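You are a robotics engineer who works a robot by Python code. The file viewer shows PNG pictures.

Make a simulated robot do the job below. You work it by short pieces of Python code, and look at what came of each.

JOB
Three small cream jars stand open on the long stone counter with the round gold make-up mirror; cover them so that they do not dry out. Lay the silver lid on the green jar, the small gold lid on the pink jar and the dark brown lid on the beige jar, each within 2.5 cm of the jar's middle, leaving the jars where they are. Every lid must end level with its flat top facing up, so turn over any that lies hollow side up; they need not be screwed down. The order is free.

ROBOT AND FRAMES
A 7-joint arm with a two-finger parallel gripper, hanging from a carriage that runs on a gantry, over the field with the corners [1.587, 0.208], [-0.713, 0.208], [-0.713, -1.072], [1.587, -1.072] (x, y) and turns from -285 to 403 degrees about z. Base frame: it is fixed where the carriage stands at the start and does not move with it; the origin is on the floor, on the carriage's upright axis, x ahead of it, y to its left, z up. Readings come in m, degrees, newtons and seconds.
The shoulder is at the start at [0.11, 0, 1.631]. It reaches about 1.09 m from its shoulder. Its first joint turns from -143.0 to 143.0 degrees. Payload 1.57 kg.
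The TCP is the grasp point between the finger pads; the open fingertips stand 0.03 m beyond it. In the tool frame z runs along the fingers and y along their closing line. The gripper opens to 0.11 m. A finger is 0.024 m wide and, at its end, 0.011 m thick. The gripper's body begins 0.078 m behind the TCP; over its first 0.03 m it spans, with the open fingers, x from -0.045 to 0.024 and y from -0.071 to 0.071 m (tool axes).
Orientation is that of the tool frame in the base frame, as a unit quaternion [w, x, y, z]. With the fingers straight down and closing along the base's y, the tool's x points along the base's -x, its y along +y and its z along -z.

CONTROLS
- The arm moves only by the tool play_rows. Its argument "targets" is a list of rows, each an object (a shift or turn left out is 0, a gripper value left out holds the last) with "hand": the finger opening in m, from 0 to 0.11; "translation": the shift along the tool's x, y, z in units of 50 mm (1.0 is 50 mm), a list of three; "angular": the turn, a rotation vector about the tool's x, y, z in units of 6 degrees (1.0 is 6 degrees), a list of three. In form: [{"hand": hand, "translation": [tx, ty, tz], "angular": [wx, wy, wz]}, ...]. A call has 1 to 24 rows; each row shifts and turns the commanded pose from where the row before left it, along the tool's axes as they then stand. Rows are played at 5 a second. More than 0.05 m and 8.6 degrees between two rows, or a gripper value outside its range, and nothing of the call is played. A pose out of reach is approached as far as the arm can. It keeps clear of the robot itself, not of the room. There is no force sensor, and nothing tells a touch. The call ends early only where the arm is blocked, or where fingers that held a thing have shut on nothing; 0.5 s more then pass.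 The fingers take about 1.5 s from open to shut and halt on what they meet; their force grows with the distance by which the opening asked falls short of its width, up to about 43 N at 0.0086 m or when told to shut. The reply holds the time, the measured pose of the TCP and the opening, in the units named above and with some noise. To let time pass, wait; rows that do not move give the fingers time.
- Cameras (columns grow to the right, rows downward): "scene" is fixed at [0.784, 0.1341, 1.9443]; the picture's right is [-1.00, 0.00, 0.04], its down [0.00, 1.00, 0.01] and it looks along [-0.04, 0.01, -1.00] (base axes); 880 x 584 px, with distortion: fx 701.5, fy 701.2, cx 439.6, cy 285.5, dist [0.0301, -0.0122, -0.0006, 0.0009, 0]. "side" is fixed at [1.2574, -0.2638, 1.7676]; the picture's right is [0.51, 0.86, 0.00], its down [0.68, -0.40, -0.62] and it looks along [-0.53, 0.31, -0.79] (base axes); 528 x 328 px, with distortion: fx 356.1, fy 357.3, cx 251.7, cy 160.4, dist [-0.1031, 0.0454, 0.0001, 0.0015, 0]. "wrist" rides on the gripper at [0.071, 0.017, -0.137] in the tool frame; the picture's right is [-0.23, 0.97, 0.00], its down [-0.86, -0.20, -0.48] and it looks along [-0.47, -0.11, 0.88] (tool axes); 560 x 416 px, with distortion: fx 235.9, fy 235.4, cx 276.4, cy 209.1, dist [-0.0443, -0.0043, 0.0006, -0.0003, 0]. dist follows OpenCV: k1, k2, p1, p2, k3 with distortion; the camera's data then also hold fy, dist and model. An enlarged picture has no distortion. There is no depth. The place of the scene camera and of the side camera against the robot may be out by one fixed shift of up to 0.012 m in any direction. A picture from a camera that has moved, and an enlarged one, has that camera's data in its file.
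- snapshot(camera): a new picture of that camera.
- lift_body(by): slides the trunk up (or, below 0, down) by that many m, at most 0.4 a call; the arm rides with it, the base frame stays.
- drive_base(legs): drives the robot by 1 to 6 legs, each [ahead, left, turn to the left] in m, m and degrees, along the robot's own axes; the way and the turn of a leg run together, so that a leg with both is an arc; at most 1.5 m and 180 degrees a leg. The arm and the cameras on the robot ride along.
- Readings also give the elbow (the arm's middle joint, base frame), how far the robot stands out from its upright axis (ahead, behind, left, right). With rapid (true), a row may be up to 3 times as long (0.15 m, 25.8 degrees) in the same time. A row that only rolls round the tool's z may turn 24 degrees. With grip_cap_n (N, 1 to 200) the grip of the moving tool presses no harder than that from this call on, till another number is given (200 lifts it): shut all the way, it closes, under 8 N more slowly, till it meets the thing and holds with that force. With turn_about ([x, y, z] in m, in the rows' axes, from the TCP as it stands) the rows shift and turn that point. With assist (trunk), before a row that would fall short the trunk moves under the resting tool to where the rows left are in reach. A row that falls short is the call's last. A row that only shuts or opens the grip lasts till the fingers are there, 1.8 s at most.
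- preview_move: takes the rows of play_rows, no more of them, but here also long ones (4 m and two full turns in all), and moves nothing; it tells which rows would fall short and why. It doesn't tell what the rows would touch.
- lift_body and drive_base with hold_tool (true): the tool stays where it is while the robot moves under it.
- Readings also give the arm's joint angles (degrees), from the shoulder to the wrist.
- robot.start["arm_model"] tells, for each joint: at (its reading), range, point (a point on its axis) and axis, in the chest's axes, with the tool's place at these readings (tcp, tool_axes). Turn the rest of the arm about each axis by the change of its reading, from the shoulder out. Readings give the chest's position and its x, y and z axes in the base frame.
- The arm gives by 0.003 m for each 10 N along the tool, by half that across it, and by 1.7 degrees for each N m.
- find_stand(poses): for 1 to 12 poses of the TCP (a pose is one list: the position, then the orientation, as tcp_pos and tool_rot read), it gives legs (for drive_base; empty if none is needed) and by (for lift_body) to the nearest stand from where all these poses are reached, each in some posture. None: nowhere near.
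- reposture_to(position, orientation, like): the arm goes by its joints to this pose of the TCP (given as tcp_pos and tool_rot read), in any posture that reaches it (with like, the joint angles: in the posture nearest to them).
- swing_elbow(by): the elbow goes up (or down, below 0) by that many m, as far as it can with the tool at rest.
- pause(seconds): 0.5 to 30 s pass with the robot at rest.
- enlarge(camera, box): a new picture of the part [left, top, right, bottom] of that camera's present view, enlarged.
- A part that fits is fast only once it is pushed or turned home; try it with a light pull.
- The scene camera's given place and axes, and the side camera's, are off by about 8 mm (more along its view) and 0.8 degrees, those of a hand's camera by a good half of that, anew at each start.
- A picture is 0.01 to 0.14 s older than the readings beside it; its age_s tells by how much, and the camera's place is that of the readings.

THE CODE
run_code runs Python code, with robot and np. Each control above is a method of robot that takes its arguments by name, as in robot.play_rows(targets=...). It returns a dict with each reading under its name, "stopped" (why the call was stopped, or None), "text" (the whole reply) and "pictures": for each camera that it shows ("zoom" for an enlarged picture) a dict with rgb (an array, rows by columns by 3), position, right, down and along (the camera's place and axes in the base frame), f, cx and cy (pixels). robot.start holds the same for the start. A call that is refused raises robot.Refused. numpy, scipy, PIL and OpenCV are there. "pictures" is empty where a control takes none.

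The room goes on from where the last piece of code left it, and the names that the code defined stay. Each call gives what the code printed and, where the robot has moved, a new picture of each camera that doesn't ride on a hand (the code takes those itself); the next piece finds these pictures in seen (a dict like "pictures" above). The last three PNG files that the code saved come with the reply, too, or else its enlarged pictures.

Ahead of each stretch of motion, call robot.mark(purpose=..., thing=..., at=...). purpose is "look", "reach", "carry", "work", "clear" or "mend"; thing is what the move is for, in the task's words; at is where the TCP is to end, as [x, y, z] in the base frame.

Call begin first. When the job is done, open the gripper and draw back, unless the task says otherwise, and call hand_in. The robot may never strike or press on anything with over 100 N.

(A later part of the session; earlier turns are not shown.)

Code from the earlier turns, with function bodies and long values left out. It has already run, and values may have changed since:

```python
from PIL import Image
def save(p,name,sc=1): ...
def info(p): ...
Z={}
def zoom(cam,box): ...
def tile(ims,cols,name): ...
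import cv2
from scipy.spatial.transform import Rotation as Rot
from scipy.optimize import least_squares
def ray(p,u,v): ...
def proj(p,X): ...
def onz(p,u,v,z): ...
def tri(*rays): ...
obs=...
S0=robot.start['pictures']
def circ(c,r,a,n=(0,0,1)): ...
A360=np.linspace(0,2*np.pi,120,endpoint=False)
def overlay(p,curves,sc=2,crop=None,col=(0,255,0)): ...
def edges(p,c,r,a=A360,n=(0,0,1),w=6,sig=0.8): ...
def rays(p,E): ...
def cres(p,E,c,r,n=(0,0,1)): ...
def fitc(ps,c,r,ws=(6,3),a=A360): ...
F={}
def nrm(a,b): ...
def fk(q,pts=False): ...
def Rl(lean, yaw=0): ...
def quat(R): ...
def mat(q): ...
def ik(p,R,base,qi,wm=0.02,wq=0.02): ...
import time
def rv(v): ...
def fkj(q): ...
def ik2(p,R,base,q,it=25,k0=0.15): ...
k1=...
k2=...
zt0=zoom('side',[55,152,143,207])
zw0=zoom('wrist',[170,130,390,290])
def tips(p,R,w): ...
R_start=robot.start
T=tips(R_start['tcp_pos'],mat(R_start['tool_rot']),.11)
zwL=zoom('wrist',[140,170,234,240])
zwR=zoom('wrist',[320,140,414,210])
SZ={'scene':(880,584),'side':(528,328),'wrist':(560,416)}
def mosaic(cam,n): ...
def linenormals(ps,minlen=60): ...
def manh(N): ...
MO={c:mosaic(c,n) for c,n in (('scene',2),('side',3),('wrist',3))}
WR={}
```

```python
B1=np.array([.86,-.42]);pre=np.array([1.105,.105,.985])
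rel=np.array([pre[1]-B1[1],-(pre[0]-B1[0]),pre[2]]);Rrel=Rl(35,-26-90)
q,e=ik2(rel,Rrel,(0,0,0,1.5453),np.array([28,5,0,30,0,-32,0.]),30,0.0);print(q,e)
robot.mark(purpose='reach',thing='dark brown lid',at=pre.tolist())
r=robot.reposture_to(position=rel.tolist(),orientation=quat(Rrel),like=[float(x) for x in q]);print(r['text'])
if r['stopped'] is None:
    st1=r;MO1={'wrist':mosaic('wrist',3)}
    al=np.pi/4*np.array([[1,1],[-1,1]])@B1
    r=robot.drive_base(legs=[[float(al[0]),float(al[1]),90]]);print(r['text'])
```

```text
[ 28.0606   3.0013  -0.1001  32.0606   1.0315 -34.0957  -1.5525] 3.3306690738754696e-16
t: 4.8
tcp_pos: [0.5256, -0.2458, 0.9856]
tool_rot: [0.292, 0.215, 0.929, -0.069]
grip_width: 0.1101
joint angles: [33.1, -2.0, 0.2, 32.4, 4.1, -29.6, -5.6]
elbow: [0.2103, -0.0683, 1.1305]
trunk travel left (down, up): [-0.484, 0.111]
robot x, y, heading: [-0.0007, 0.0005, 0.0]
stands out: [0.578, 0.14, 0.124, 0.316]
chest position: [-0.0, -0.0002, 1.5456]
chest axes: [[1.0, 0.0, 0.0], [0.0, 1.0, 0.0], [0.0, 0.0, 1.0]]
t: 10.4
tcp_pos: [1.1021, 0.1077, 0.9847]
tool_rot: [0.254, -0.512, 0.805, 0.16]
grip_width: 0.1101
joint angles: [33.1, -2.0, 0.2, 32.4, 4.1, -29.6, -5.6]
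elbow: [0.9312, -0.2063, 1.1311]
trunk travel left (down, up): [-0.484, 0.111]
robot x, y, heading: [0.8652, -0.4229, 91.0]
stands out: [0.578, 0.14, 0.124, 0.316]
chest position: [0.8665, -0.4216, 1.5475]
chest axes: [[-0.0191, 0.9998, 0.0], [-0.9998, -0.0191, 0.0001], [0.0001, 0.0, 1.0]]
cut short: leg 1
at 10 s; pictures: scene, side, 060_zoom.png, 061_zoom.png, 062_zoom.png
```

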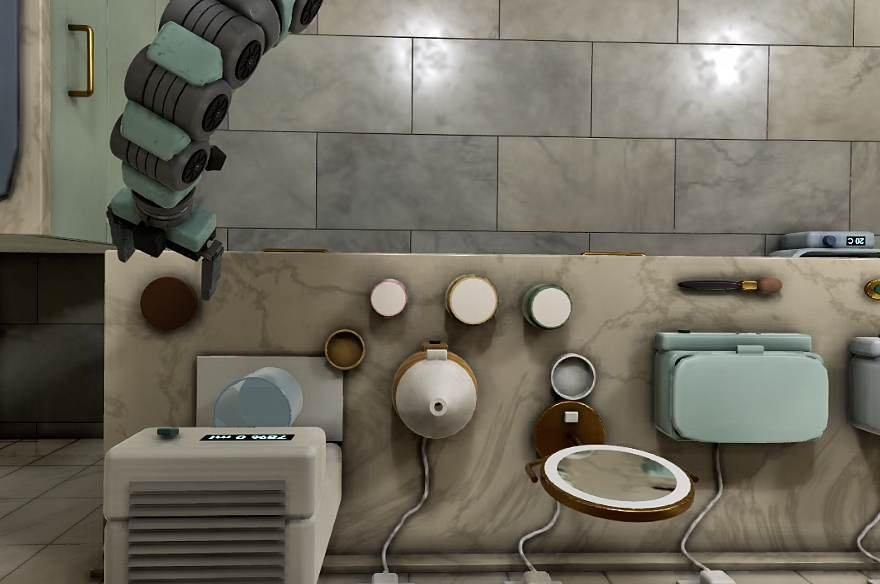

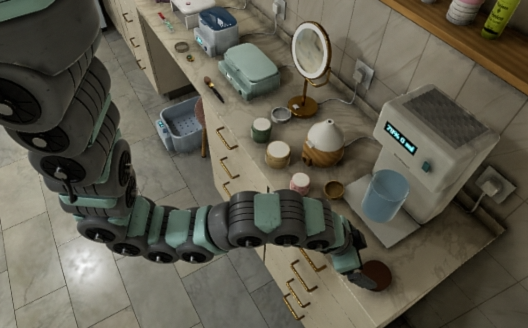

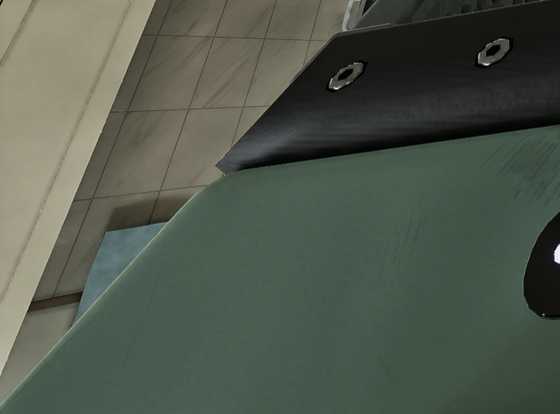

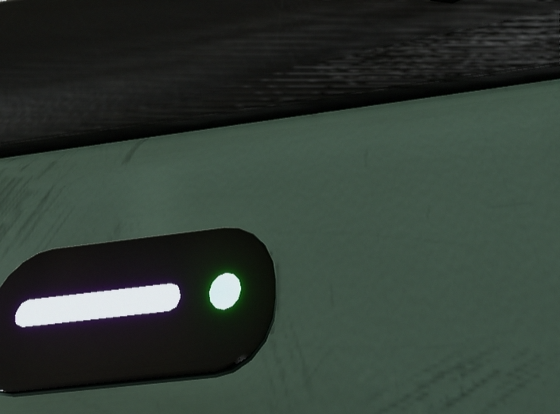

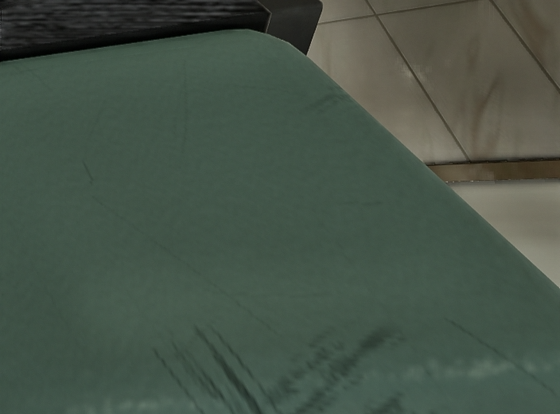

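```python
st2=r;W2=robot.snapshot(camera='wrist')['pictures']['wrist'];MO2=mosaic('wrist',3)
def camR(p): return Rot.from_matrix(np.array([p['right'],p['down'],p['along']]).T).as_matrix()
for s,p in ((robot.start,S0['wrist']),(st1,MO1['wrist'][0]),(st2,W2)):
    Rt=mat(s['tool_rot']);print(Rt.T@(np.array(p['position'])-s['tcp_pos']),np.degrees(Rot.from_matrix(Rt.T@camR(p)).as_rotvec()))
for s,m in ((robot.start,MO['wrist']),(st1,MO1['wrist']),(st2,MO2)):
    w,*rr=manh(linenormals(m));print(np.degrees(camR(m[0]).T@w),rr)
print(W2['position'],W2['right'])
zs2=zoom('scene',[95,215,241,312]);zd2=zoom('side',[315,240,403,295])
T=tips(st2['tcp_pos'],mat(st2['tool_rot']),.11)
def overlay(p,curves,sc=2,crop=None,rad=1):
    im=cv2.resize(np.asarray(p['rgb']).astype('uint8'),None,fx=sc,fy=sc,interpolation=cv2.INTER_CUBIC)
    im=(255*(im/255.)**.75).astype('uint8')
    cols=[(0,255,0),(255,0,0),(0,200,255),(255,255,0),(255,0,255)]
    for i,C in enumerate(curves):
        for u,v in proj(p,C):
            if abs(u)<5000 and abs(v)<5000: cv2.circle(im,(int(round((u+.5)*sc-.5)),int(round((v+.5)*sc-.5))),rad,cols[i%5],-1)
    if crop is not None:
        l,t,r,b=[int(x*sc) for x in crop];im=im[t:b,l:r]
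    return im
tile([overlay(zs2,[T],2,rad=2)],1,'a.png');tile([overlay(zd2,[T],2,rad=2)],1,'b.png');save(W2,'c.png',2)
```

```text
[ 0.0718  0.017  -0.1371] [-20.3053 -25.5536 100.7955]
[ 0.0718  0.0163 -0.1369] [-20.3341 -25.7652 100.7763]
[ 0.0703  0.0171 -0.1376] [-20.3277 -25.6422 100.6681]
[ 0.7574 -0.4645 -0.4568] [np.int64(202), array([106,  75,  21]), np.float64(0.0010151619229870903)]
[ 0.8592 -0.5384 -0.4215] [np.int64(160), array([58, 59, 43]), np.float64(0.0009506436156973094)]
[ 0.8903 -0.4453 -0.4069] [np.int64(63), array([20, 15, 28]), np.float64(0.000950303665875651)]
[ 1.0285 -0.0084  1.0572] [-0.8033  0.582   0.1267]
a.png 1760 1160
b.png 1056 656
at 10 s; pictures: a.png, b.png, c.png
```

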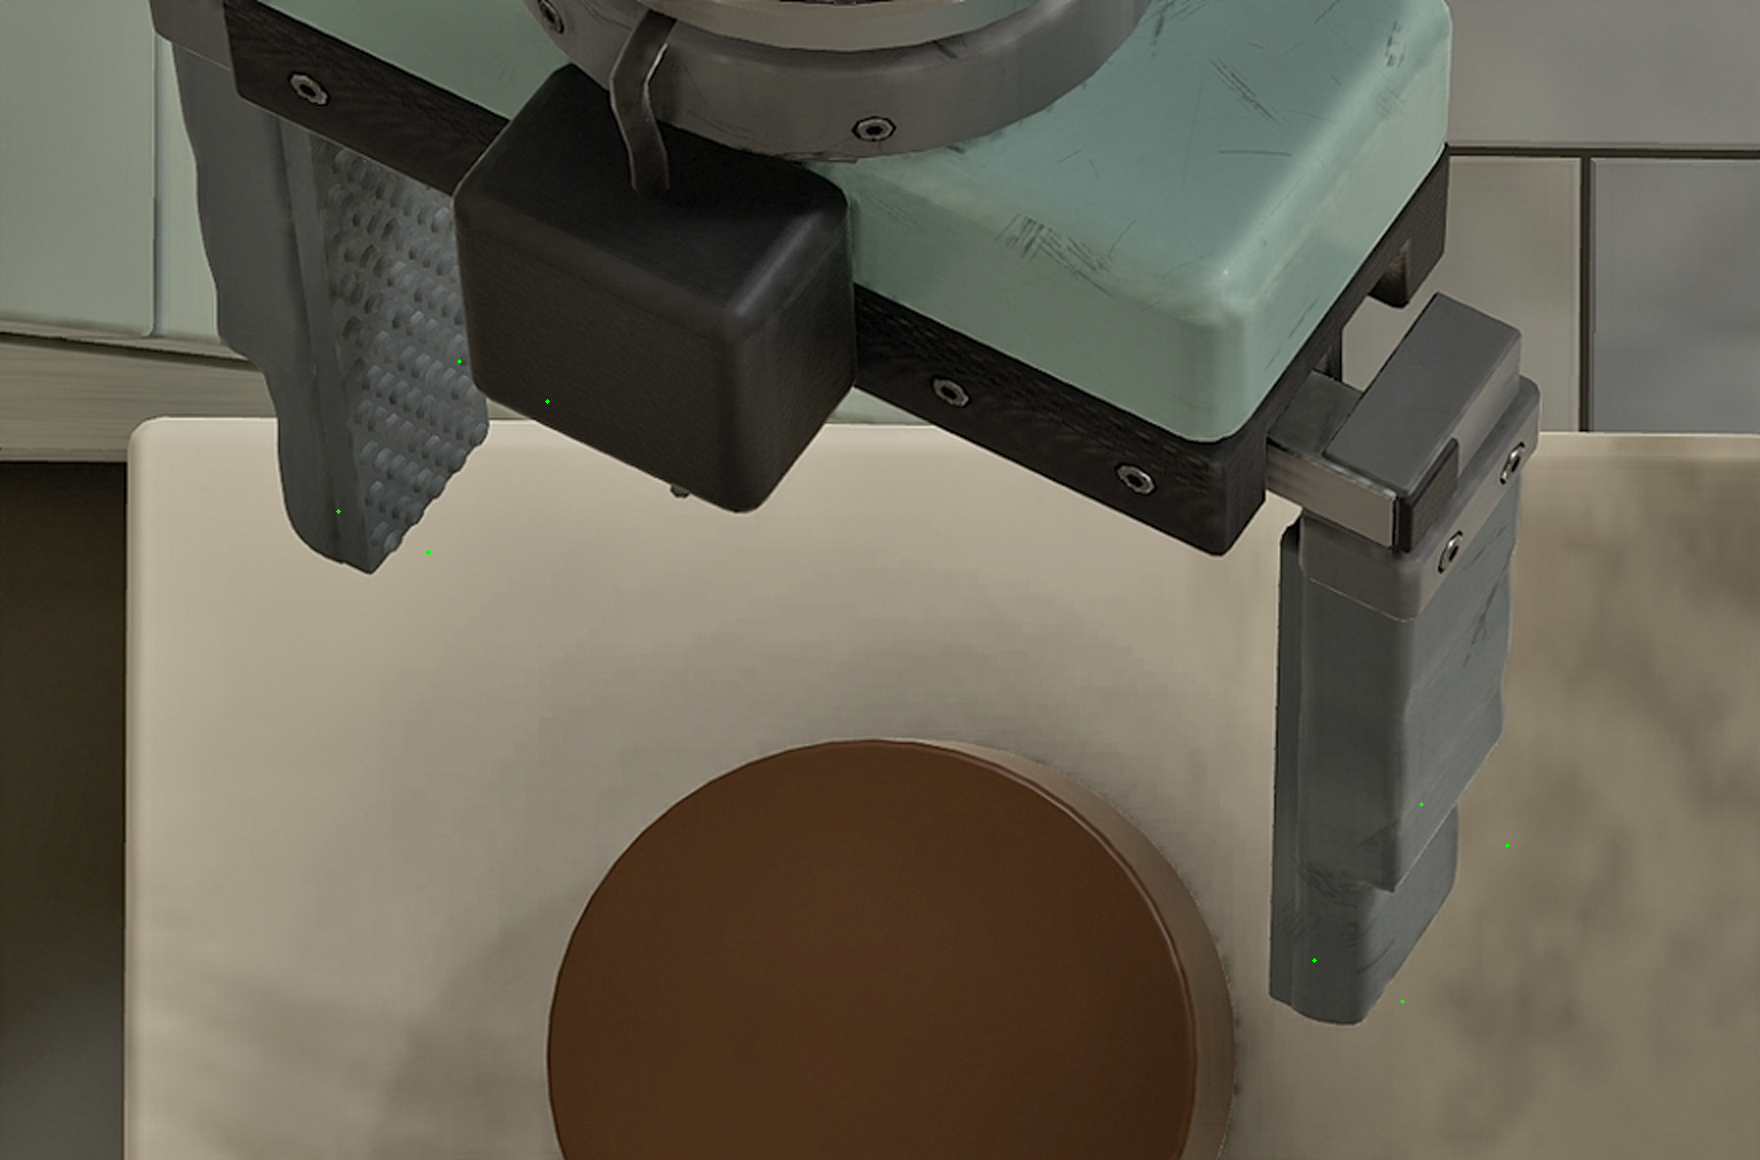

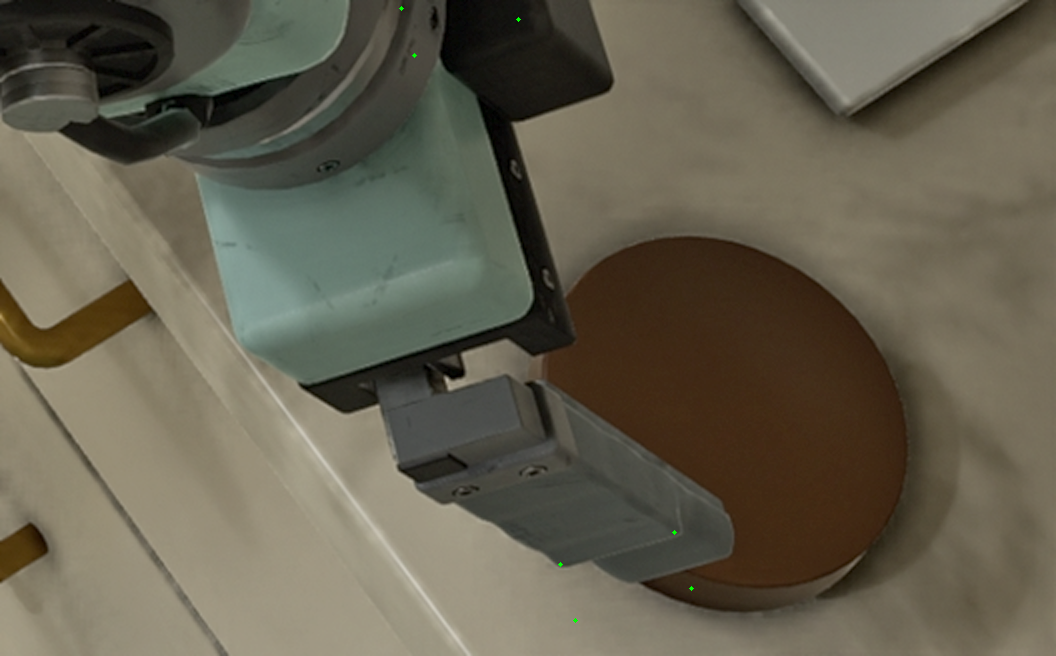

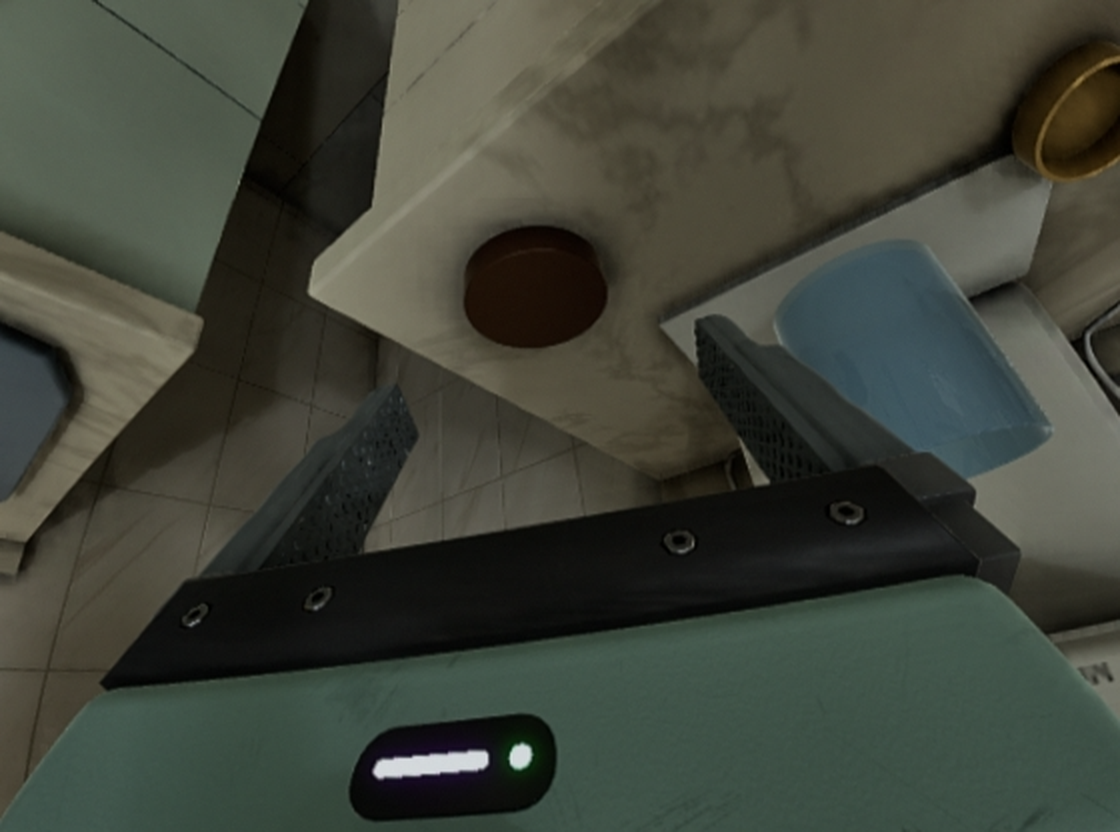

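```python
CT=np.array([.0713,.0168,-.1372]);CR=rv(np.radians([-20.322,-25.654,100.747]))
stops={}
def addstop(k,s,wp):
    Rt=mat(s['tool_rot']);Rc=camR(wp)@CR.T;pc=np.array(wp['position'])-Rc@CT
    stops[k]=dict(p=np.array(s['tcp_pos']),R=Rt,pc=pc,Rc=Rc,w=s['grip_width'])
    PAR['s%s'%k]=np.zeros(6)
    print('stop',k,'tcp',s['tcp_pos'],'via cam',pc,np.degrees(Rot.from_matrix(Rc@Rt.T).as_rotvec()))
PAR={'scene':np.r_[WR['scene'],0,0,0],'side':np.r_[WR['side'],0,0,0],'wrist':np.r_[CR@np.radians([.83,-.48,-.43]),0,0,0],'g':np.array([.024,.0225,.046,-.085,.001])}
addstop(0,robot.start,S0['wrist']);addstop(1,st1,MO1['wrist'][0]);addstop(2,st2,W2)
def pose(k,P=None):
    P=P or PAR;s=stops[k];d=P['s%s'%k]
    return (s['p']+s['pc'])/2+d[3:],rv(d[:3])@s['Rc']
def cal(p,cam,k=None,P=None):
    P=P or PAR;d=P[cam];o=dict(p)
    if cam=='wrist':
        t,R=pose(k,P);Rc=R@rv(d[:3])@CR;pos=t+R@(CT+d[3:])
    else:
        Rc=rv(d[:3])@CAM0[cam];pos=np.array(p['position'])+d[3:]
    o['position']=pos;o['right'],o['down'],o['along']=Rc.T;return o
CAM0={c:camR(S0[c]) for c in ('scene','side')}
def toolpt(name,w,P):
    g=P['g'];t,sx,sy=name
    if t=='c': return np.array([sx*.012,sy*(w/2+g[4]),.03])
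    return np.array([sx*g[0],np.sign(sy)*g[abs(sy)],g[3]])
def un(u,v,sc): return ((u+.5)/sc-.5,(v+.5)/sc-.5)
TO=[('side',0,zt0,('s',-1,-2),un(148,346,3),1),('side',0,zt0,('s',-1,-1),un(316,279,3),1),('side',0,zt0,('s',-1,1),un(715,121,3),1),('side',0,zt0,('s',-1,2),un(874,59,3),1),
('side',0,zt0,('c',-1,-1),un(416,805,3),2),('side',0,zt0,('c',-1,1),un(1187,478,3),2),
('wrist',0,zwL,('c',1,-1),un(707,260,2),2),('wrist',0,zwL,('c',-1,-1),un(834,568,2),2),('wrist',0,zwR,('c',1,1),un(322,240,2),2),
('wrist',0,MO['wrist'][6],('s',1,-2),(346,76),1.5),('wrist',0,MO['wrist'][6],('s',1,-1),(494,52),1.5),('wrist',0,zw0,('s',1,1),(430,360),1.5),('wrist',0,S0['wrist'],('s',1,2),un(846,512,2),1),
('scene',2,zs2,('s',-1,-2),un(309,89,2),1),('scene',2,zs2,('s',-1,1),un(951,391,2),1),('scene',2,zs2,('s',-1,2),un(1135,479,2),1),('scene',2,zs2,('c',-1,-1),un(371,575,2),1.5),('scene',2,zs2,('c',-1,1),un(1268,996,2),1.5),
('side',2,zd2,('s',-1,-2),un(549,279,2),1),('side',2,zd2,('s',-1,-1),un(516,170,2),1)]
LO=[]
def addlines(cam,k,ps):
    N=linenormals(ps);n=N[:,:3]@camR(ps[0]);nw=n@camR(cal(ps[0],cam,k)).T
    ax=abs(nw).argmin(1);m=abs(nw[np.arange(len(n)),ax])<.006;LO.append((cam,k,ps[0],n[m],ax[m],N[m,3]))
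for c in ('scene','side'): addlines(c,None,MO[c])
addlines('wrist',0,MO['wrist']);addlines('wrist',1,MO1['wrist']);addlines('wrist',2,MO2)
CO=[]
def refine(p,c,r,n=(0,0,1),a=A360,ws=(6,3,2),fixr=False):
    c=np.array(c,float);n=np.array(n,float);e1=circ([0,0,0],1,np.array([0,np.pi/2]),n)
    for w in ws:
        E=edges(p,c,r,a=a,n=n,w=w)
        s=least_squares(lambda x:cres(p,E,c+x[:2]@e1,r+(0 if fixr else x[2]),n),np.zeros(3),loss='cauchy',f_scale=.0002)
        c=c+s.x[:2]@e1;r+=0 if fixr else s.x[2]
    return c,r,E[abs(s.fun)<.0005]
for k,r0 in (('pink',.0238),('beige',.032),('green',.0281),('silver',.0312)):
    PAR[k]=np.r_[F[k][:3],r0]
    for cam,i in (('scene',1),('side',2)):
        p=Z[cam,obs[k][0]];c,rr,E=refine(p,onz(p,*obs[k][i],F[k][2]),r0,ws=(4,3,2) if cam=='scene' else (2.5,2,2));print(k,cam,c,round(rr,4),len(E));CO.append((cam,None,p,k,E))
def BA(free=None,verbose=True):
    ks=free or list(PAR);ix=np.cumsum([0]+[len(PAR[k]) for k in ks])
    def unp(x):
        P=dict(PAR);P.update({k:x[ix[i]:ix[i+1]] for i,k in enumerate(ks)});return P
    def f(x,parts=False):
        P=unp(x);pr=[P['scene'][3:]/.01,P['side'][3:]/.01,P['wrist'][3:]/.004,[(P['g'][0]-.024)/.002,(P['g'][4]-.001)/.001]]
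        for k in stops: pr+=[P['s%s'%k][:3]/.0012,P['s%s'%k][3:]/.0005]
        to=[]
        for cam,k,p,nm,uv,sg in TO:
            t,R=pose(k,P);to.append((proj(cal(p,cam,k,P),t+R@toolpt(nm,stops[k]['w'],P))[0]-uv)/sg)
        lo=[]
        for cam,k,p,n,ax,ln in LO:
            q=cal(p,cam,k,P);Rc=np.array([q['right'],q['down'],q['along']]);lo.append((n@Rc)[np.arange(len(n)),ax]*np.minimum(ln,200)/100/.005)
        co=[]
        for cam,k,p,nm,E in CO:
            v=P[nm];co.append(cres(cal(p,cam,k,P),E,v[:3],v[3],nrm(*v[4:6]) if len(v)>4 else (0,0,1))/.0008)
        if parts: return pr,to,lo,co
        return np.concatenate(pr+to+lo+co)
    s=least_squares(f,np.concatenate([PAR[k] for k in ks]),loss='soft_l1',f_scale=2,x_scale=.001,max_nfev=15)
    PAR.update(unp(s.x));sd=np.sqrt(np.diag(np.linalg.pinv(s.jac.T@s.jac)))
    if verbose:
        for i,k in enumerate(ks): print(k,PAR[k],'sd',np.round(sd[ix[i]:ix[i+1]]*1000,1))
        pr,to,lo,co=f(s.x,True);print('tool',np.round([np.linalg.norm(t) for t in to],1));print('circ mm',[(c[0],c[1],c[3],round(float(np.std(x))*.8,2)) for c,x in zip(CO,co)])
BA()
zb2=zoom('wrist',[215,100,325,182])
for p in (cal(zb2,'wrist',2),):
    X,e=tri(ray(cal(Z['scene','brown'],'scene'),436,289),ray(cal(Z['side','brown'],'side'),262,158));print(X,e)
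    tile([overlay(q,[circ(X,.0397,A360),circ(X-[0,0,.018],.0397,A360)],2) for q in (p,cal(Z['side','brown'],'side'))],2,'a.png')
```

```text
stop 0 tcp [0.6346, -0.3585, 1.0705] via cam [ 0.6339 -0.3581  1.0703] [ 0.067   0.0674 -0.0234]
stop 1 tcp [0.5256, -0.2458, 0.9856] via cam [ 0.5251 -0.2464  0.9853] [-0.044  -0.0549 -0.0764]
stop 2 tcp [1.1021, 0.1077, 0.9847] via cam [1.102  0.1085 0.9856] [-0.0233 -0.0474  0.0589]
pink scene [0.8137 0.1611 0.921 ] 0.0239 120
pink side [0.8143 0.161  0.921 ] 0.024 86
beige scene [0.6906 0.1643 0.9291] 0.0319 120
beige side [0.6902 0.1638 0.9291] 0.032 103
green scene [0.577  0.1743 0.9308] 0.028 120
green side [0.5762 0.1743 0.9308] 0.029 56
silver scene [0.5359 0.2816 0.8922] 0.0311 112
silver side [0.5342 0.2799 0.8922] 0.0312 119
scene [ 0.0006  0.0033  0.009   0.0023 -0.0023 -0.0012] sd [0.9 1.  0.3 1.8 4.1 3.5]
side [-0.003   0.0012 -0.0005  0.002  -0.0018  0.0024] sd [0.8 0.6 0.4 2.2 4.2 2.7]
wrist [ 0.007   0.0161 -0.0028 -0.0031  0.0024  0.0031] sd [0.8 0.8 0.7 0.4 0.2 0.9]
g [ 0.0248  0.025   0.0455 -0.089   0.0012] sd [0.4 0.2 0.2 0.9 0.3]
s0 [-0.0005 -0.0003  0.0006 -0.0007  0.007   0.0002] sd [0.8 0.8 0.8 0.7 4.3 0.5]
s1 [ 0.0003  0.0007 -0.0008  0.     -0.     -0.    ] sd [0.8 0.8 0.8 0.5 0.5 0.5]
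s2 [-0.0005 -0.0001  0.0001  0.0023  0.0049  0.0026] sd [0.8 0.9 0.8 1.7 4.1 2. ]
pink [0.8125 0.1597 0.9169 0.024 ] sd [1.5 4.1 2.6 0.1]
beige [0.6892 0.1616 0.9276 0.032 ] sd [1.8 4.1 2.6 0.2]
green [0.5759 0.1708 0.931  0.0283] sd [2.2 4.1 2.6 0.2]
silver [0.5332 0.2776 0.8913 0.0312] sd [2.4 4.3 2.8 0.2]
tool [1.1 0.5 1.1 1.6 1.  0.8 0.8 1.5 1.2 0.7 0.9 0.5 0.2 0.2 0.6 0.2 1.2 5.5 2.5 2.4]
circ mm [('scene', None, 'pink', 0.11), ('side', None, 'pink', 0.14), ('scene', None, 'beige', 0.15), ('side', None, 'beige', 0.2), ('scene', None, 'green', 0.2), ('side', None, 'green', 0.38), ('scene', None, 'silver', 0.1), ('side', None, 'silver', 0.14)]
[1.14   0.1712 0.8839] [0.0007, 0.0007]
a.png 1120 828
at 10 s; pictures: none, as the robot has not moved
```

```python
_ls=least_squares
def least_squares(f,x,**k):
    if k.get('max_nfev')==15: k.update(max_nfev=80,x_scale='jac')
    return _ls(f,x,**k)
t0=time.time();BA();print(time.time()-t0)
p=cal(zb2,'wrist',2)
X,e=tri(ray(cal(Z['scene','brown'],'scene'),436,289),ray(cal(Z['side','brown'],'side'),262,158));print(X,e)
tile([overlay(q,[circ(X,.0397,A360),circ(X-[0,0,.018],.0397,A360)],2) for q in (p,cal(Z['side','brown'],'side'))],1,'a1.png')
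```

```text
scene [ 0.0017  0.0048  0.009  -0.0006 -0.0079  0.0006] sd [0.9 1.  0.3 1.2 1.  1.5]
side [-0.0044  0.0005  0.      0.0006 -0.0077  0.0003] sd [0.7 0.6 0.4 0.7 0.7 1. ]
wrist [ 0.0076  0.0161 -0.0027 -0.0038  0.0025  0.0047] sd [0.8 0.7 0.7 0.3 0.1 0.6]
g [ 0.0236  0.0252  0.0458 -0.087   0.0007] sd [0.3 0.1 0.1 0.5 0.2]
s0 [ 0.     -0.0003  0.0006 -0.0001  0.0001  0.0001] sd [0.8 0.8 0.7 0.5 0.5 0.5]
s1 [ 0.0007  0.0008 -0.0006 -0.     -0.      0.    ] sd [0.8 0.8 0.8 0.5 0.5 0.5]
s2 [-0.0001  0.0003  0.0004  0.0001 -0.0001 -0.0001] sd [0.8 0.9 0.8 0.5 0.5 0.5]
pink [0.8082 0.1556 0.9073 0.0243] sd [0.6 0.5 1.  0.1]
beige [0.6836 0.1576 0.9175 0.0324] sd [0.8 0.6 1.1 0.1]
green [0.5688 0.1671 0.9203 0.0287] sd [1.  0.6 1.2 0.1]
silver [0.5252 0.2753 0.8793 0.0316] sd [1.1 0.7 1.3 0.1]
tool [0.3 0.2 0.3 0.4 0.4 0.3 0.7 1.  0.6 0.3 0.4 0.4 0.4 0.2 0.4 0.4 0.6 0.5 0.6 0.3]
circ mm [('scene', None, 'pink', 0.12), ('side', None, 'pink', 0.16), ('scene', None, 'beige', 0.14), ('side', None, 'beige', 0.19), ('scene', None, 'green', 0.24), ('side', None, 'green', 0.48), ('scene', None, 'silver', 0.11), ('side', None, 'silver', 0.14)]
0.8403310775756836
[1.1386 0.167  0.8753] [0.0004, 0.0004]
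a1.png 1120 828
at 10 s; pictures: a1.png
```

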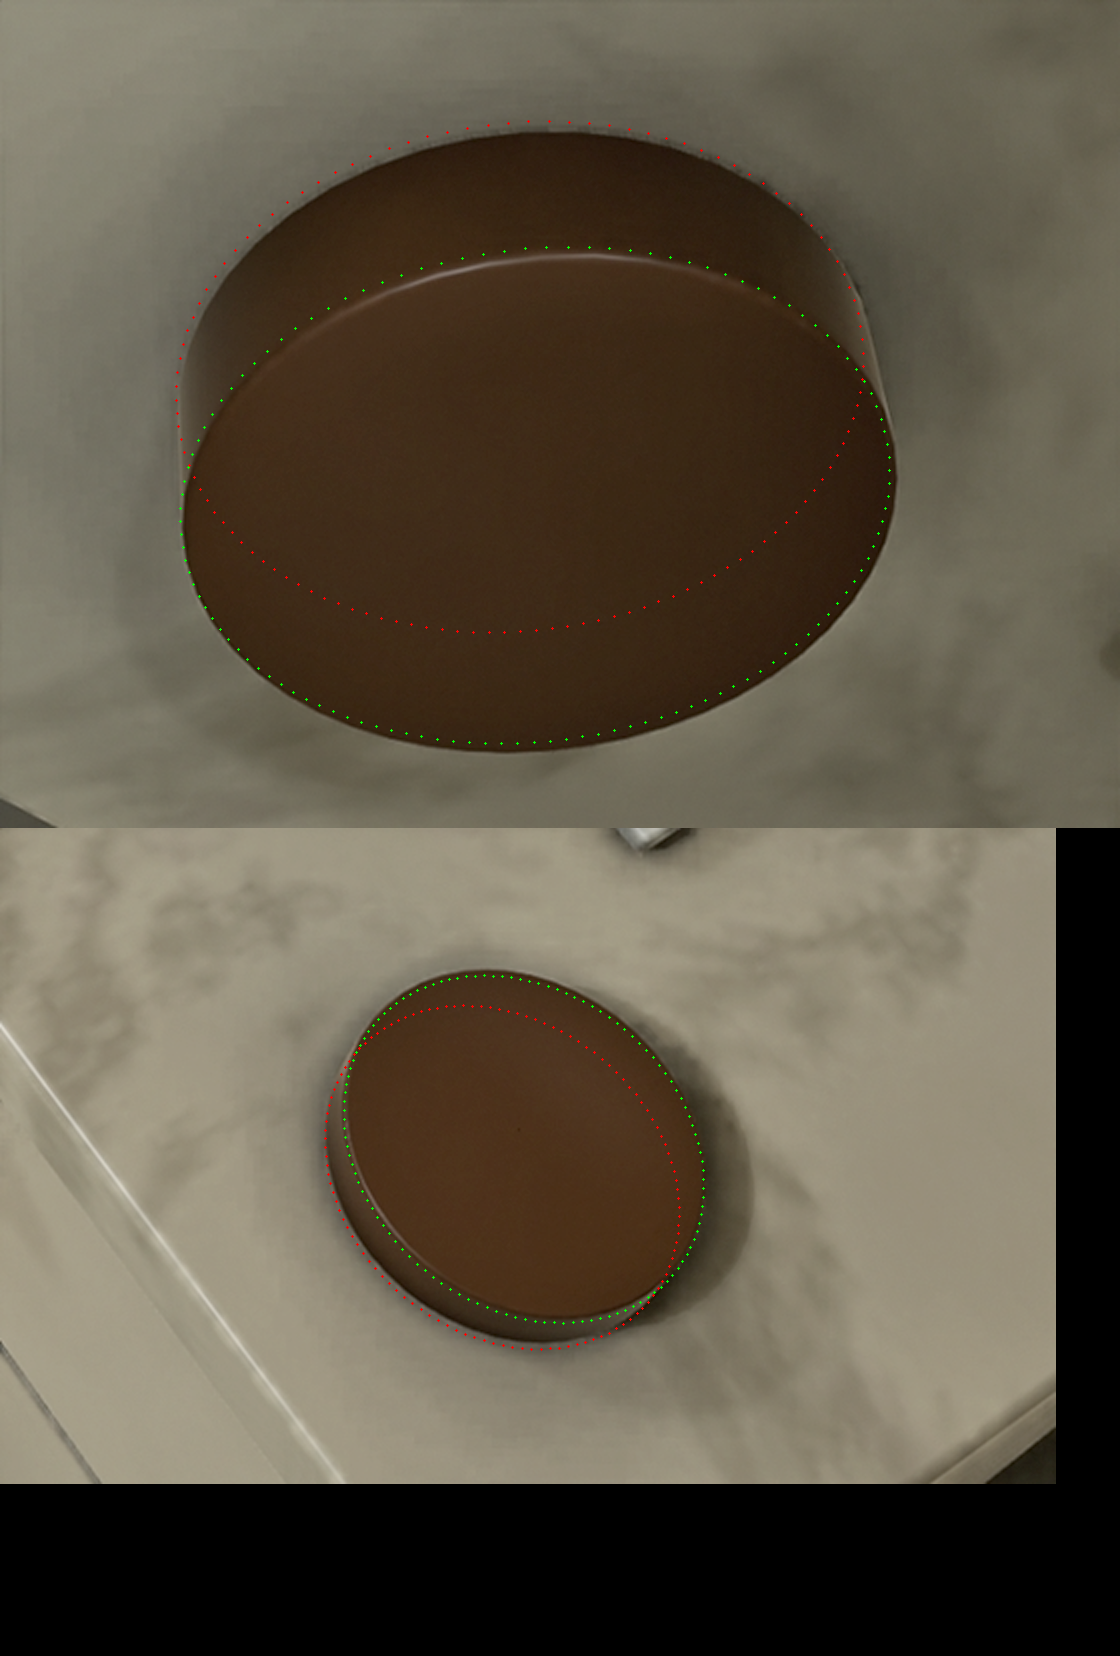

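```python
def arc(p,c,far=True,half=80,n=60):
    d=np.array(c)-p['position'];a0=np.arctan2(d[1],d[0])+(0 if far else np.pi);return a0+np.radians(np.linspace(-half,half,n))
def addc(nm,cam,k,p,far=None,ws=(6,3,2),half=80,a=None):
    q=cal(p,cam,k);v=PAR[nm]
    if a is None: a=A360 if far is None else arc(q,v[:3],far,half)
    c,rr,E=refine(q,v[:3],v[3],n=nrm(*v[4:6]) if len(v)>4 else (0,0,1),a=a,ws=ws);print(nm,cam,k,np.round((c-v[:3])*1000,1),round(rr,4),len(E));CO.append((cam,k,p,nm,E))
PAR['brown']=np.array([1.1384,.1672,.8763,.0402]);PAR['brownB']=np.array([1.1384,.1672,.860,.0402])
for cam,k,p in (('scene',None,Z['scene','brown']),('side',None,Z['side','brown']),('wrist',2,zb2)):
    addc('brown',cam,k,p,True,(4,2));addc('brownB',cam,k,p,False,(4,2))
CO[:]=[c for c in CO if not(c[0]=='side' and c[3]=='green')]
q=cal(Z['side','beigegreen'],'side');c,rr,E=refine(q,onz(q,186.5,396.3-328,.9203),.0285,ws=(1.5,1.5));print(c,rr,len(E));CO.append(('side',None,Z['side','beigegreen'],'green',E))
BA()
X,e=tri(ray(cal(Z['scene','goldpink'],'scene'),*obs['gold'][1]),ray(cal(Z['side','goldpink'],'side'),*obs['gold'][2]));print(X,e)
zg2=zoom('wrist',[455,12,560,96]);n=nrm(0,-.15)
tile([overlay(q,[circ(X,.030,A360,n),circ(X-.018*n,.030,A360,n)],2) for q in (cal(zg2,'wrist',2),cal(Z['side','goldpink'],'side'))],2,'a2.png')
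```

```text
brown scene None [-0.4 -0.5  0. ] 0.0398 60
brownB scene None [-0.6 -0.5  0. ] 0.0398 55
brown side None [-0.7  0.4  0. ] 0.0397 59
brownB side None [-0.6 -0.   0. ] 0.0399 57
brown wrist 2 [0.2 0.6 0. ] 0.0397 60
brownB wrist 2 [-0.8 -0.7  0. ] 0.0396 59
[0.5697 0.1673 0.9203] 0.028635751201095176 41
scene [ 0.0021  0.0042  0.009  -0.0013 -0.0081  0.0008] sd [0.8 0.8 0.3 1.  0.9 1.3]
side [-0.0044  0.0007 -0.0001  0.0008 -0.0079  0.0001] sd [0.7 0.6 0.4 0.7 0.7 1. ]
wrist [ 0.0077  0.0162 -0.0027 -0.0039  0.0025  0.0048] sd [0.7 0.7 0.7 0.2 0.1 0.4]
g [ 0.0234  0.0252  0.0459 -0.0869  0.0007] sd [0.2 0.1 0.1 0.4 0.2]
s0 [ 0.0001 -0.0003  0.0006 -0.0001  0.0001  0.0001] sd [0.8 0.8 0.7 0.5 0.5 0.5]
s1 [ 0.0007  0.0008 -0.0006 -0.      0.      0.    ] sd [0.8 0.8 0.8 0.5 0.5 0.5]
s2 [ 0.0001  0.0004  0.0005  0.0001 -0.     -0.0001] sd [0.8 0.8 0.8 0.5 0.5 0.5]
pink [0.8081 0.1557 0.9069 0.0243] sd [0.6 0.5 0.7 0.1]
beige [0.6834 0.1577 0.9171 0.0324] sd [0.7 0.5 0.8 0.1]
green [0.5683 0.1672 0.9189 0.0285] sd [0.9 0.6 0.9 0.1]
silver [0.525  0.2754 0.879  0.0316] sd [1.  0.7 1.  0.1]
brown [1.1378 0.1669 0.8773 0.0397] sd [0.5 0.5 0.6 0.2]
brownB [1.1378 0.1669 0.8598 0.0398] sd [0.5 0.5 0.7 0.1]
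tool [0.2 0.2 0.1 0.4 0.4 0.4 0.9 0.9 0.6 0.4 0.4 0.4 0.4 0.4 0.4 0.4 0.5 0.3 0.6 0.4]
circ mm [('scene', None, 'pink', 0.12), ('side', None, 'pink', 0.17), ('scene', None, 'beige', 0.14), ('side', None, 'beige', 0.18), ('scene', None, 'green', 0.22), ('scene', None, 'silver', 0.11), ('side', None, 'silver', 0.14), ('scene', None, 'brown', 0.04), ('scene', None, 'brownB', 0.1), ('side', None, 'brown', 0.12), ('side', None, 'brownB', 0.09), ('wrist', 2, 'brown', 0.07), ('wrist', 2, 'brownB', 0.1), ('side', None, 'green', 0.6)]
[0.8742 0.2342 0.8825] [0.0003, 0.0003]
a2.png 1120 828
at 10 s; pictures: none, as the robot has not moved
```

```python
from scipy.interpolate import BSpline
def logR(R): return Rot.from_matrix(R).as_rotvec()
def path(p0,R0,wps,vmax=.035,wmax=7.5,ramp=3,deg=2):
    # smooth curve with the waypoints as control points
    C=np.array([np.r_[p0,0,0,0]]+[np.r_[p,logR(R@R0.T)] for p,R in wps]);k=min(deg,len(C)-1)
    kn=np.r_[np.zeros(k),np.linspace(0,1,len(C)-k+1),np.ones(k)];X=BSpline(kn,C,k)(np.linspace(0,1,400))
    d=np.diff(X,axis=0);s=np.r_[0,np.cumsum(np.maximum(np.linalg.norm(d[:,:3],axis=1)/vmax,np.degrees(np.linalg.norm(d[:,3:],axis=1))/wmax))]
    n=2
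    while True:
        i=np.arange(n)+.5;v=np.minimum(1,np.minimum(i,n-i)/ramp)
        if v.sum()>=s[-1]: break
        n+=1
    t=np.cumsum(v)/v.sum()*s[-1];Y=np.array([np.interp(t,s,X[:,j]) for j in range(6)]).T
    return [(y[:3],rv(y[3:])@R0) for y in Y]
def torows(p0,R0,ps,hand=None):
    rows=[]
    for i,(p,R) in enumerate(ps):
        row={'translation':(R0.T@(p-p0)/.05).tolist(),'angular':(np.degrees(logR(R0.T@R))/6).tolist()}
        h=hand.get(i) if isinstance(hand,dict) else hand
        if h is not None: row['hand']=float(h)
        rows.append(row);p0,R0=p,R
    return rows
def brief(r): print({k:r.get(k) for k in ('t','tcp_pos','grip_width','joint angles','elbow','chest position','stopped')});print([l for l in r['text'].split('\n') if l.split(':')[0] not in ('t','tcp_pos','tool_rot','grip_width','joint angles','elbow','trunk travel left (down, up)','robot x, y, heading','stands out','chest position','chest axes')])
def play(rows,**k):
    global last
    for i in range(0,len(rows),24):
        last=robot.play_rows(targets=rows[i:i+24],**k);brief(last)
        if last['stopped']: raise RuntimeError(last['stopped'])
    return last
def pv(p0,R0,ps):
    st=max(1,int(np.ceil(len(ps)/24)));ps=ps[::-1][::st][::-1]
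    return robot.preview_move(targets=torows(p0,R0,[(np.array(p,float),R) for p,R in ps]))['text']
p0,R0=pose(2);Rg=Rl(35,-25)
fwd=Rg[:,2]*[1,1,0];fwd/=np.linalg.norm(fwd)
pg=np.r_[PAR['brown'][:2],.863]-.001*fwd-Rg@[.012,0,.03];print(pg)
ps=path(p0,R0,[(pg,Rg)],vmax=.025)
t=pv(p0,R0,[(pg,Rg),(pg+[-.03,-.005,.075],Rg),([.9,.14,.98],Rl(35,-3)),([.686,.15,.97],Rl(35,18)),([.686,.15,.936],Rl(35,18))]);print(t)
if t=='every row is in reach':
    robot.mark(purpose='reach',thing='dark brown lid',at=pg.tolist())
    play(torows(p0,R0,ps,hand=.096)+[{'hand':0.}],grip_cap_n=15)
    W3=robot.snapshot(camera='wrist')['pictures']['wrist'];addstop(3,last,W3);save(W3,'w3.png',2)
```

```text
[1.1343 0.1593 0.8945]
every row is in reach
{'t': 13.9, 'tcp_pos': [1.1346, 0.1606, 0.8941], 'grip_width': 0.0796, 'joint angles': [32.7, 1.6, 0.5, 24.0, 5.3, -22.1, -6.9], 'elbow': [0.9564, -0.167, 1.1091], 'chest position': [0.8668, -0.4215, 1.5475], 'stopped': None}
["joints allow a turn about the tool's z of: [230.0, -210.0]"]
stop 3 tcp [1.1346, 0.1606, 0.8941] via cam [1.1346 0.1594 0.8942] [ 0.0234 -0.0423 -0.0377]
at 14 s; pictures: scene, side, w3.png
```

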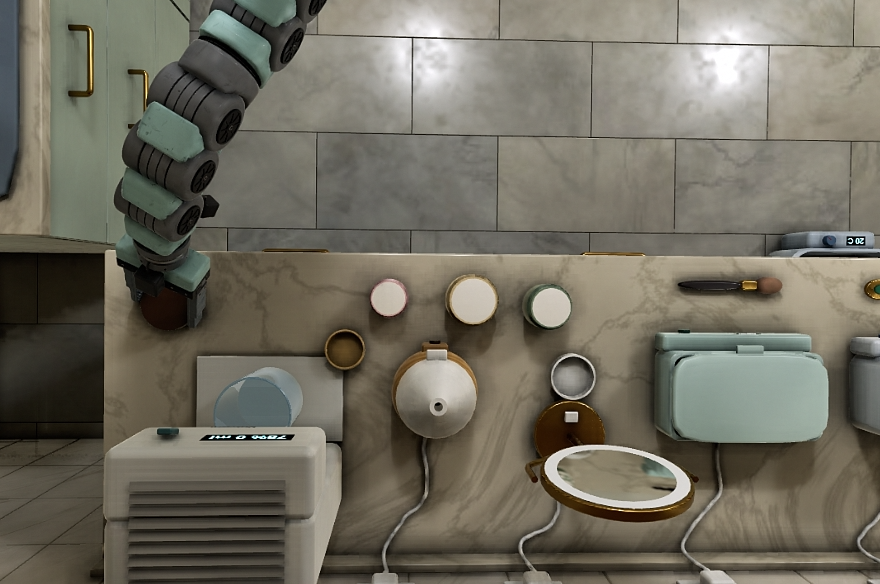

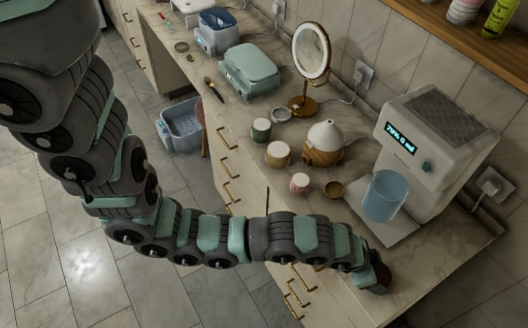

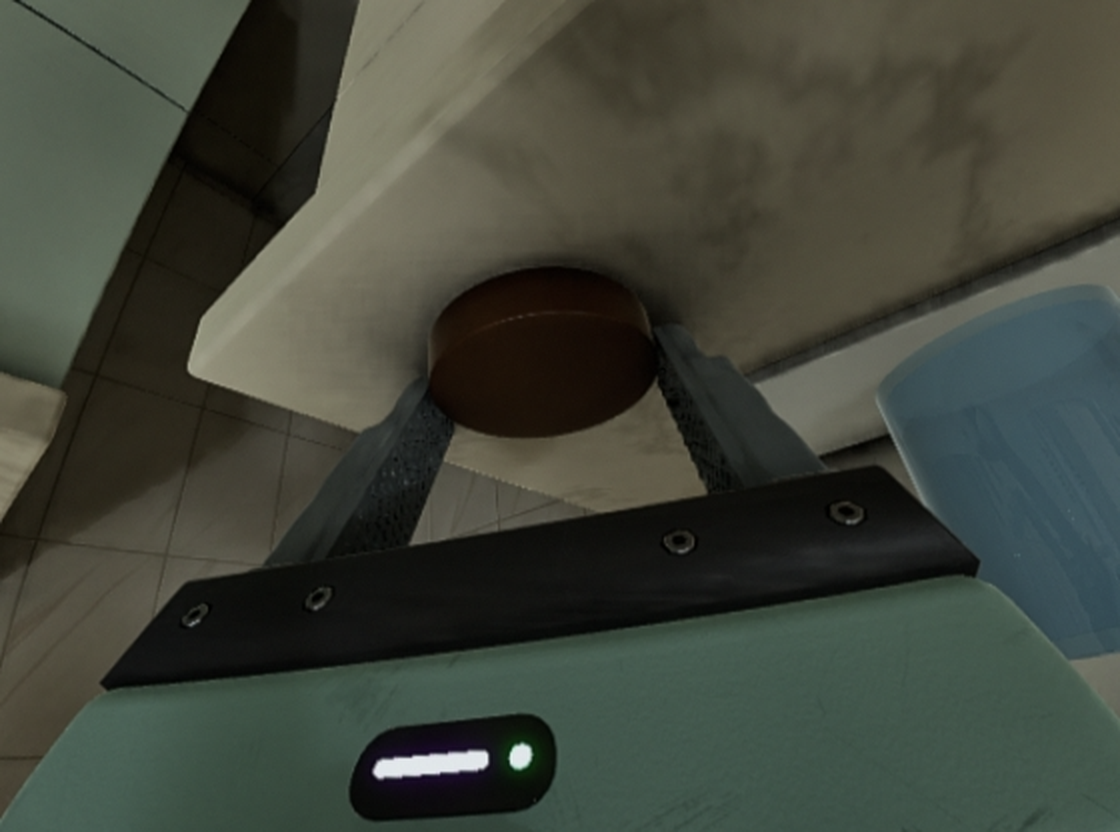

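```python
zb3=zoom('wrist',[195,120,345,231]);zs3=zoom('scene',[95,250,241,347])
PAR['b3']=PAR['brown'].copy();PAR['b3B']=PAR['brownB'].copy()
for cam,k,p in (('wrist',3,zb3),):
    addc('b3',cam,k,p,True,(6,2));addc('b3B',cam,k,p,False,(6,2))
CO[:]=[c for c in CO if c[3] not in('b3','b3B')];PAR.pop('b3');PAR.pop('b3B')
p0,R0=pg,Rg
inh=Rg.T@(PAR['brownB'][:3]-pg)
Rp=Rl(35,15);tgt=PAR['beige'][:3]+[0,0,.010]-Rp@inh;print(tgt)
ps=path(p0,R0,[(pg+[0,0,.07],Rg),([1.0,.145,.985],Rl(35,-15)),([.75,.145,.99],Rl(35,10)),(tgt,Rp)],vmax=.042)
print(len(ps),np.array([p for p,_ in ps]))
t=pv(p0,R0,ps);print(t)
if t=='every row is in reach':
    robot.mark(purpose='carry',thing='dark brown lid',at=(tgt-[0,0,.022]).tolist())
    play(torows(p0,R0,ps));cp,cR=tgt,Rp
    W4=robot.snapshot(camera='wrist')['pictures']['wrist'];addstop(4,last,W4);save(W4,'w4.png',2)
```

```text
b3 wrist 3 [0.5 1.5 0. ] 0.0393 60
b3B wrist 3 [0.5 1.5 0. ] 0.04 55
[0.6856 0.1496 0.9618]
15 [[1.1341 0.1593 0.9014]
 [1.1311 0.1589 0.9221]
 [1.1149 0.1572 0.9525]
 [1.0789 0.1534 0.9723]
 [1.0377 0.1495 0.9786]
 [0.9961 0.1472 0.9823]
 [0.9544 0.1458 0.9849]
 [0.9126 0.1452 0.9865]
 [0.8707 0.145  0.9876]
 [0.8289 0.1452 0.9873]
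 [0.7871 0.1457 0.9848]
 [0.7457 0.1467 0.9792]
 [0.7118 0.148  0.9713]
 [0.692  0.1491 0.9645]
 [0.6856 0.1496 0.9618]]
every row is in reach
{'t': 17.2, 'tcp_pos': [0.6837, 0.1499, 0.9627], 'grip_width': 0.0796, 'joint angles': [-22.5, -1.4, -4.0, 30.5, -11.3, -27.7, 3.4], 'elbow': [0.7921, -0.2012, 1.1239], 'chest position': [0.8667, -0.4215, 1.5475], 'stopped': None}
["joints allow a turn about the tool's z of: [210.0, -230.0]"]
stop 4 tcp [0.6837, 0.1499, 0.9627] via cam [0.6847 0.1489 0.9635] [ 0.0065 -0.0226  0.0328]
at 17 s; pictures: scene, side, w4.png
```

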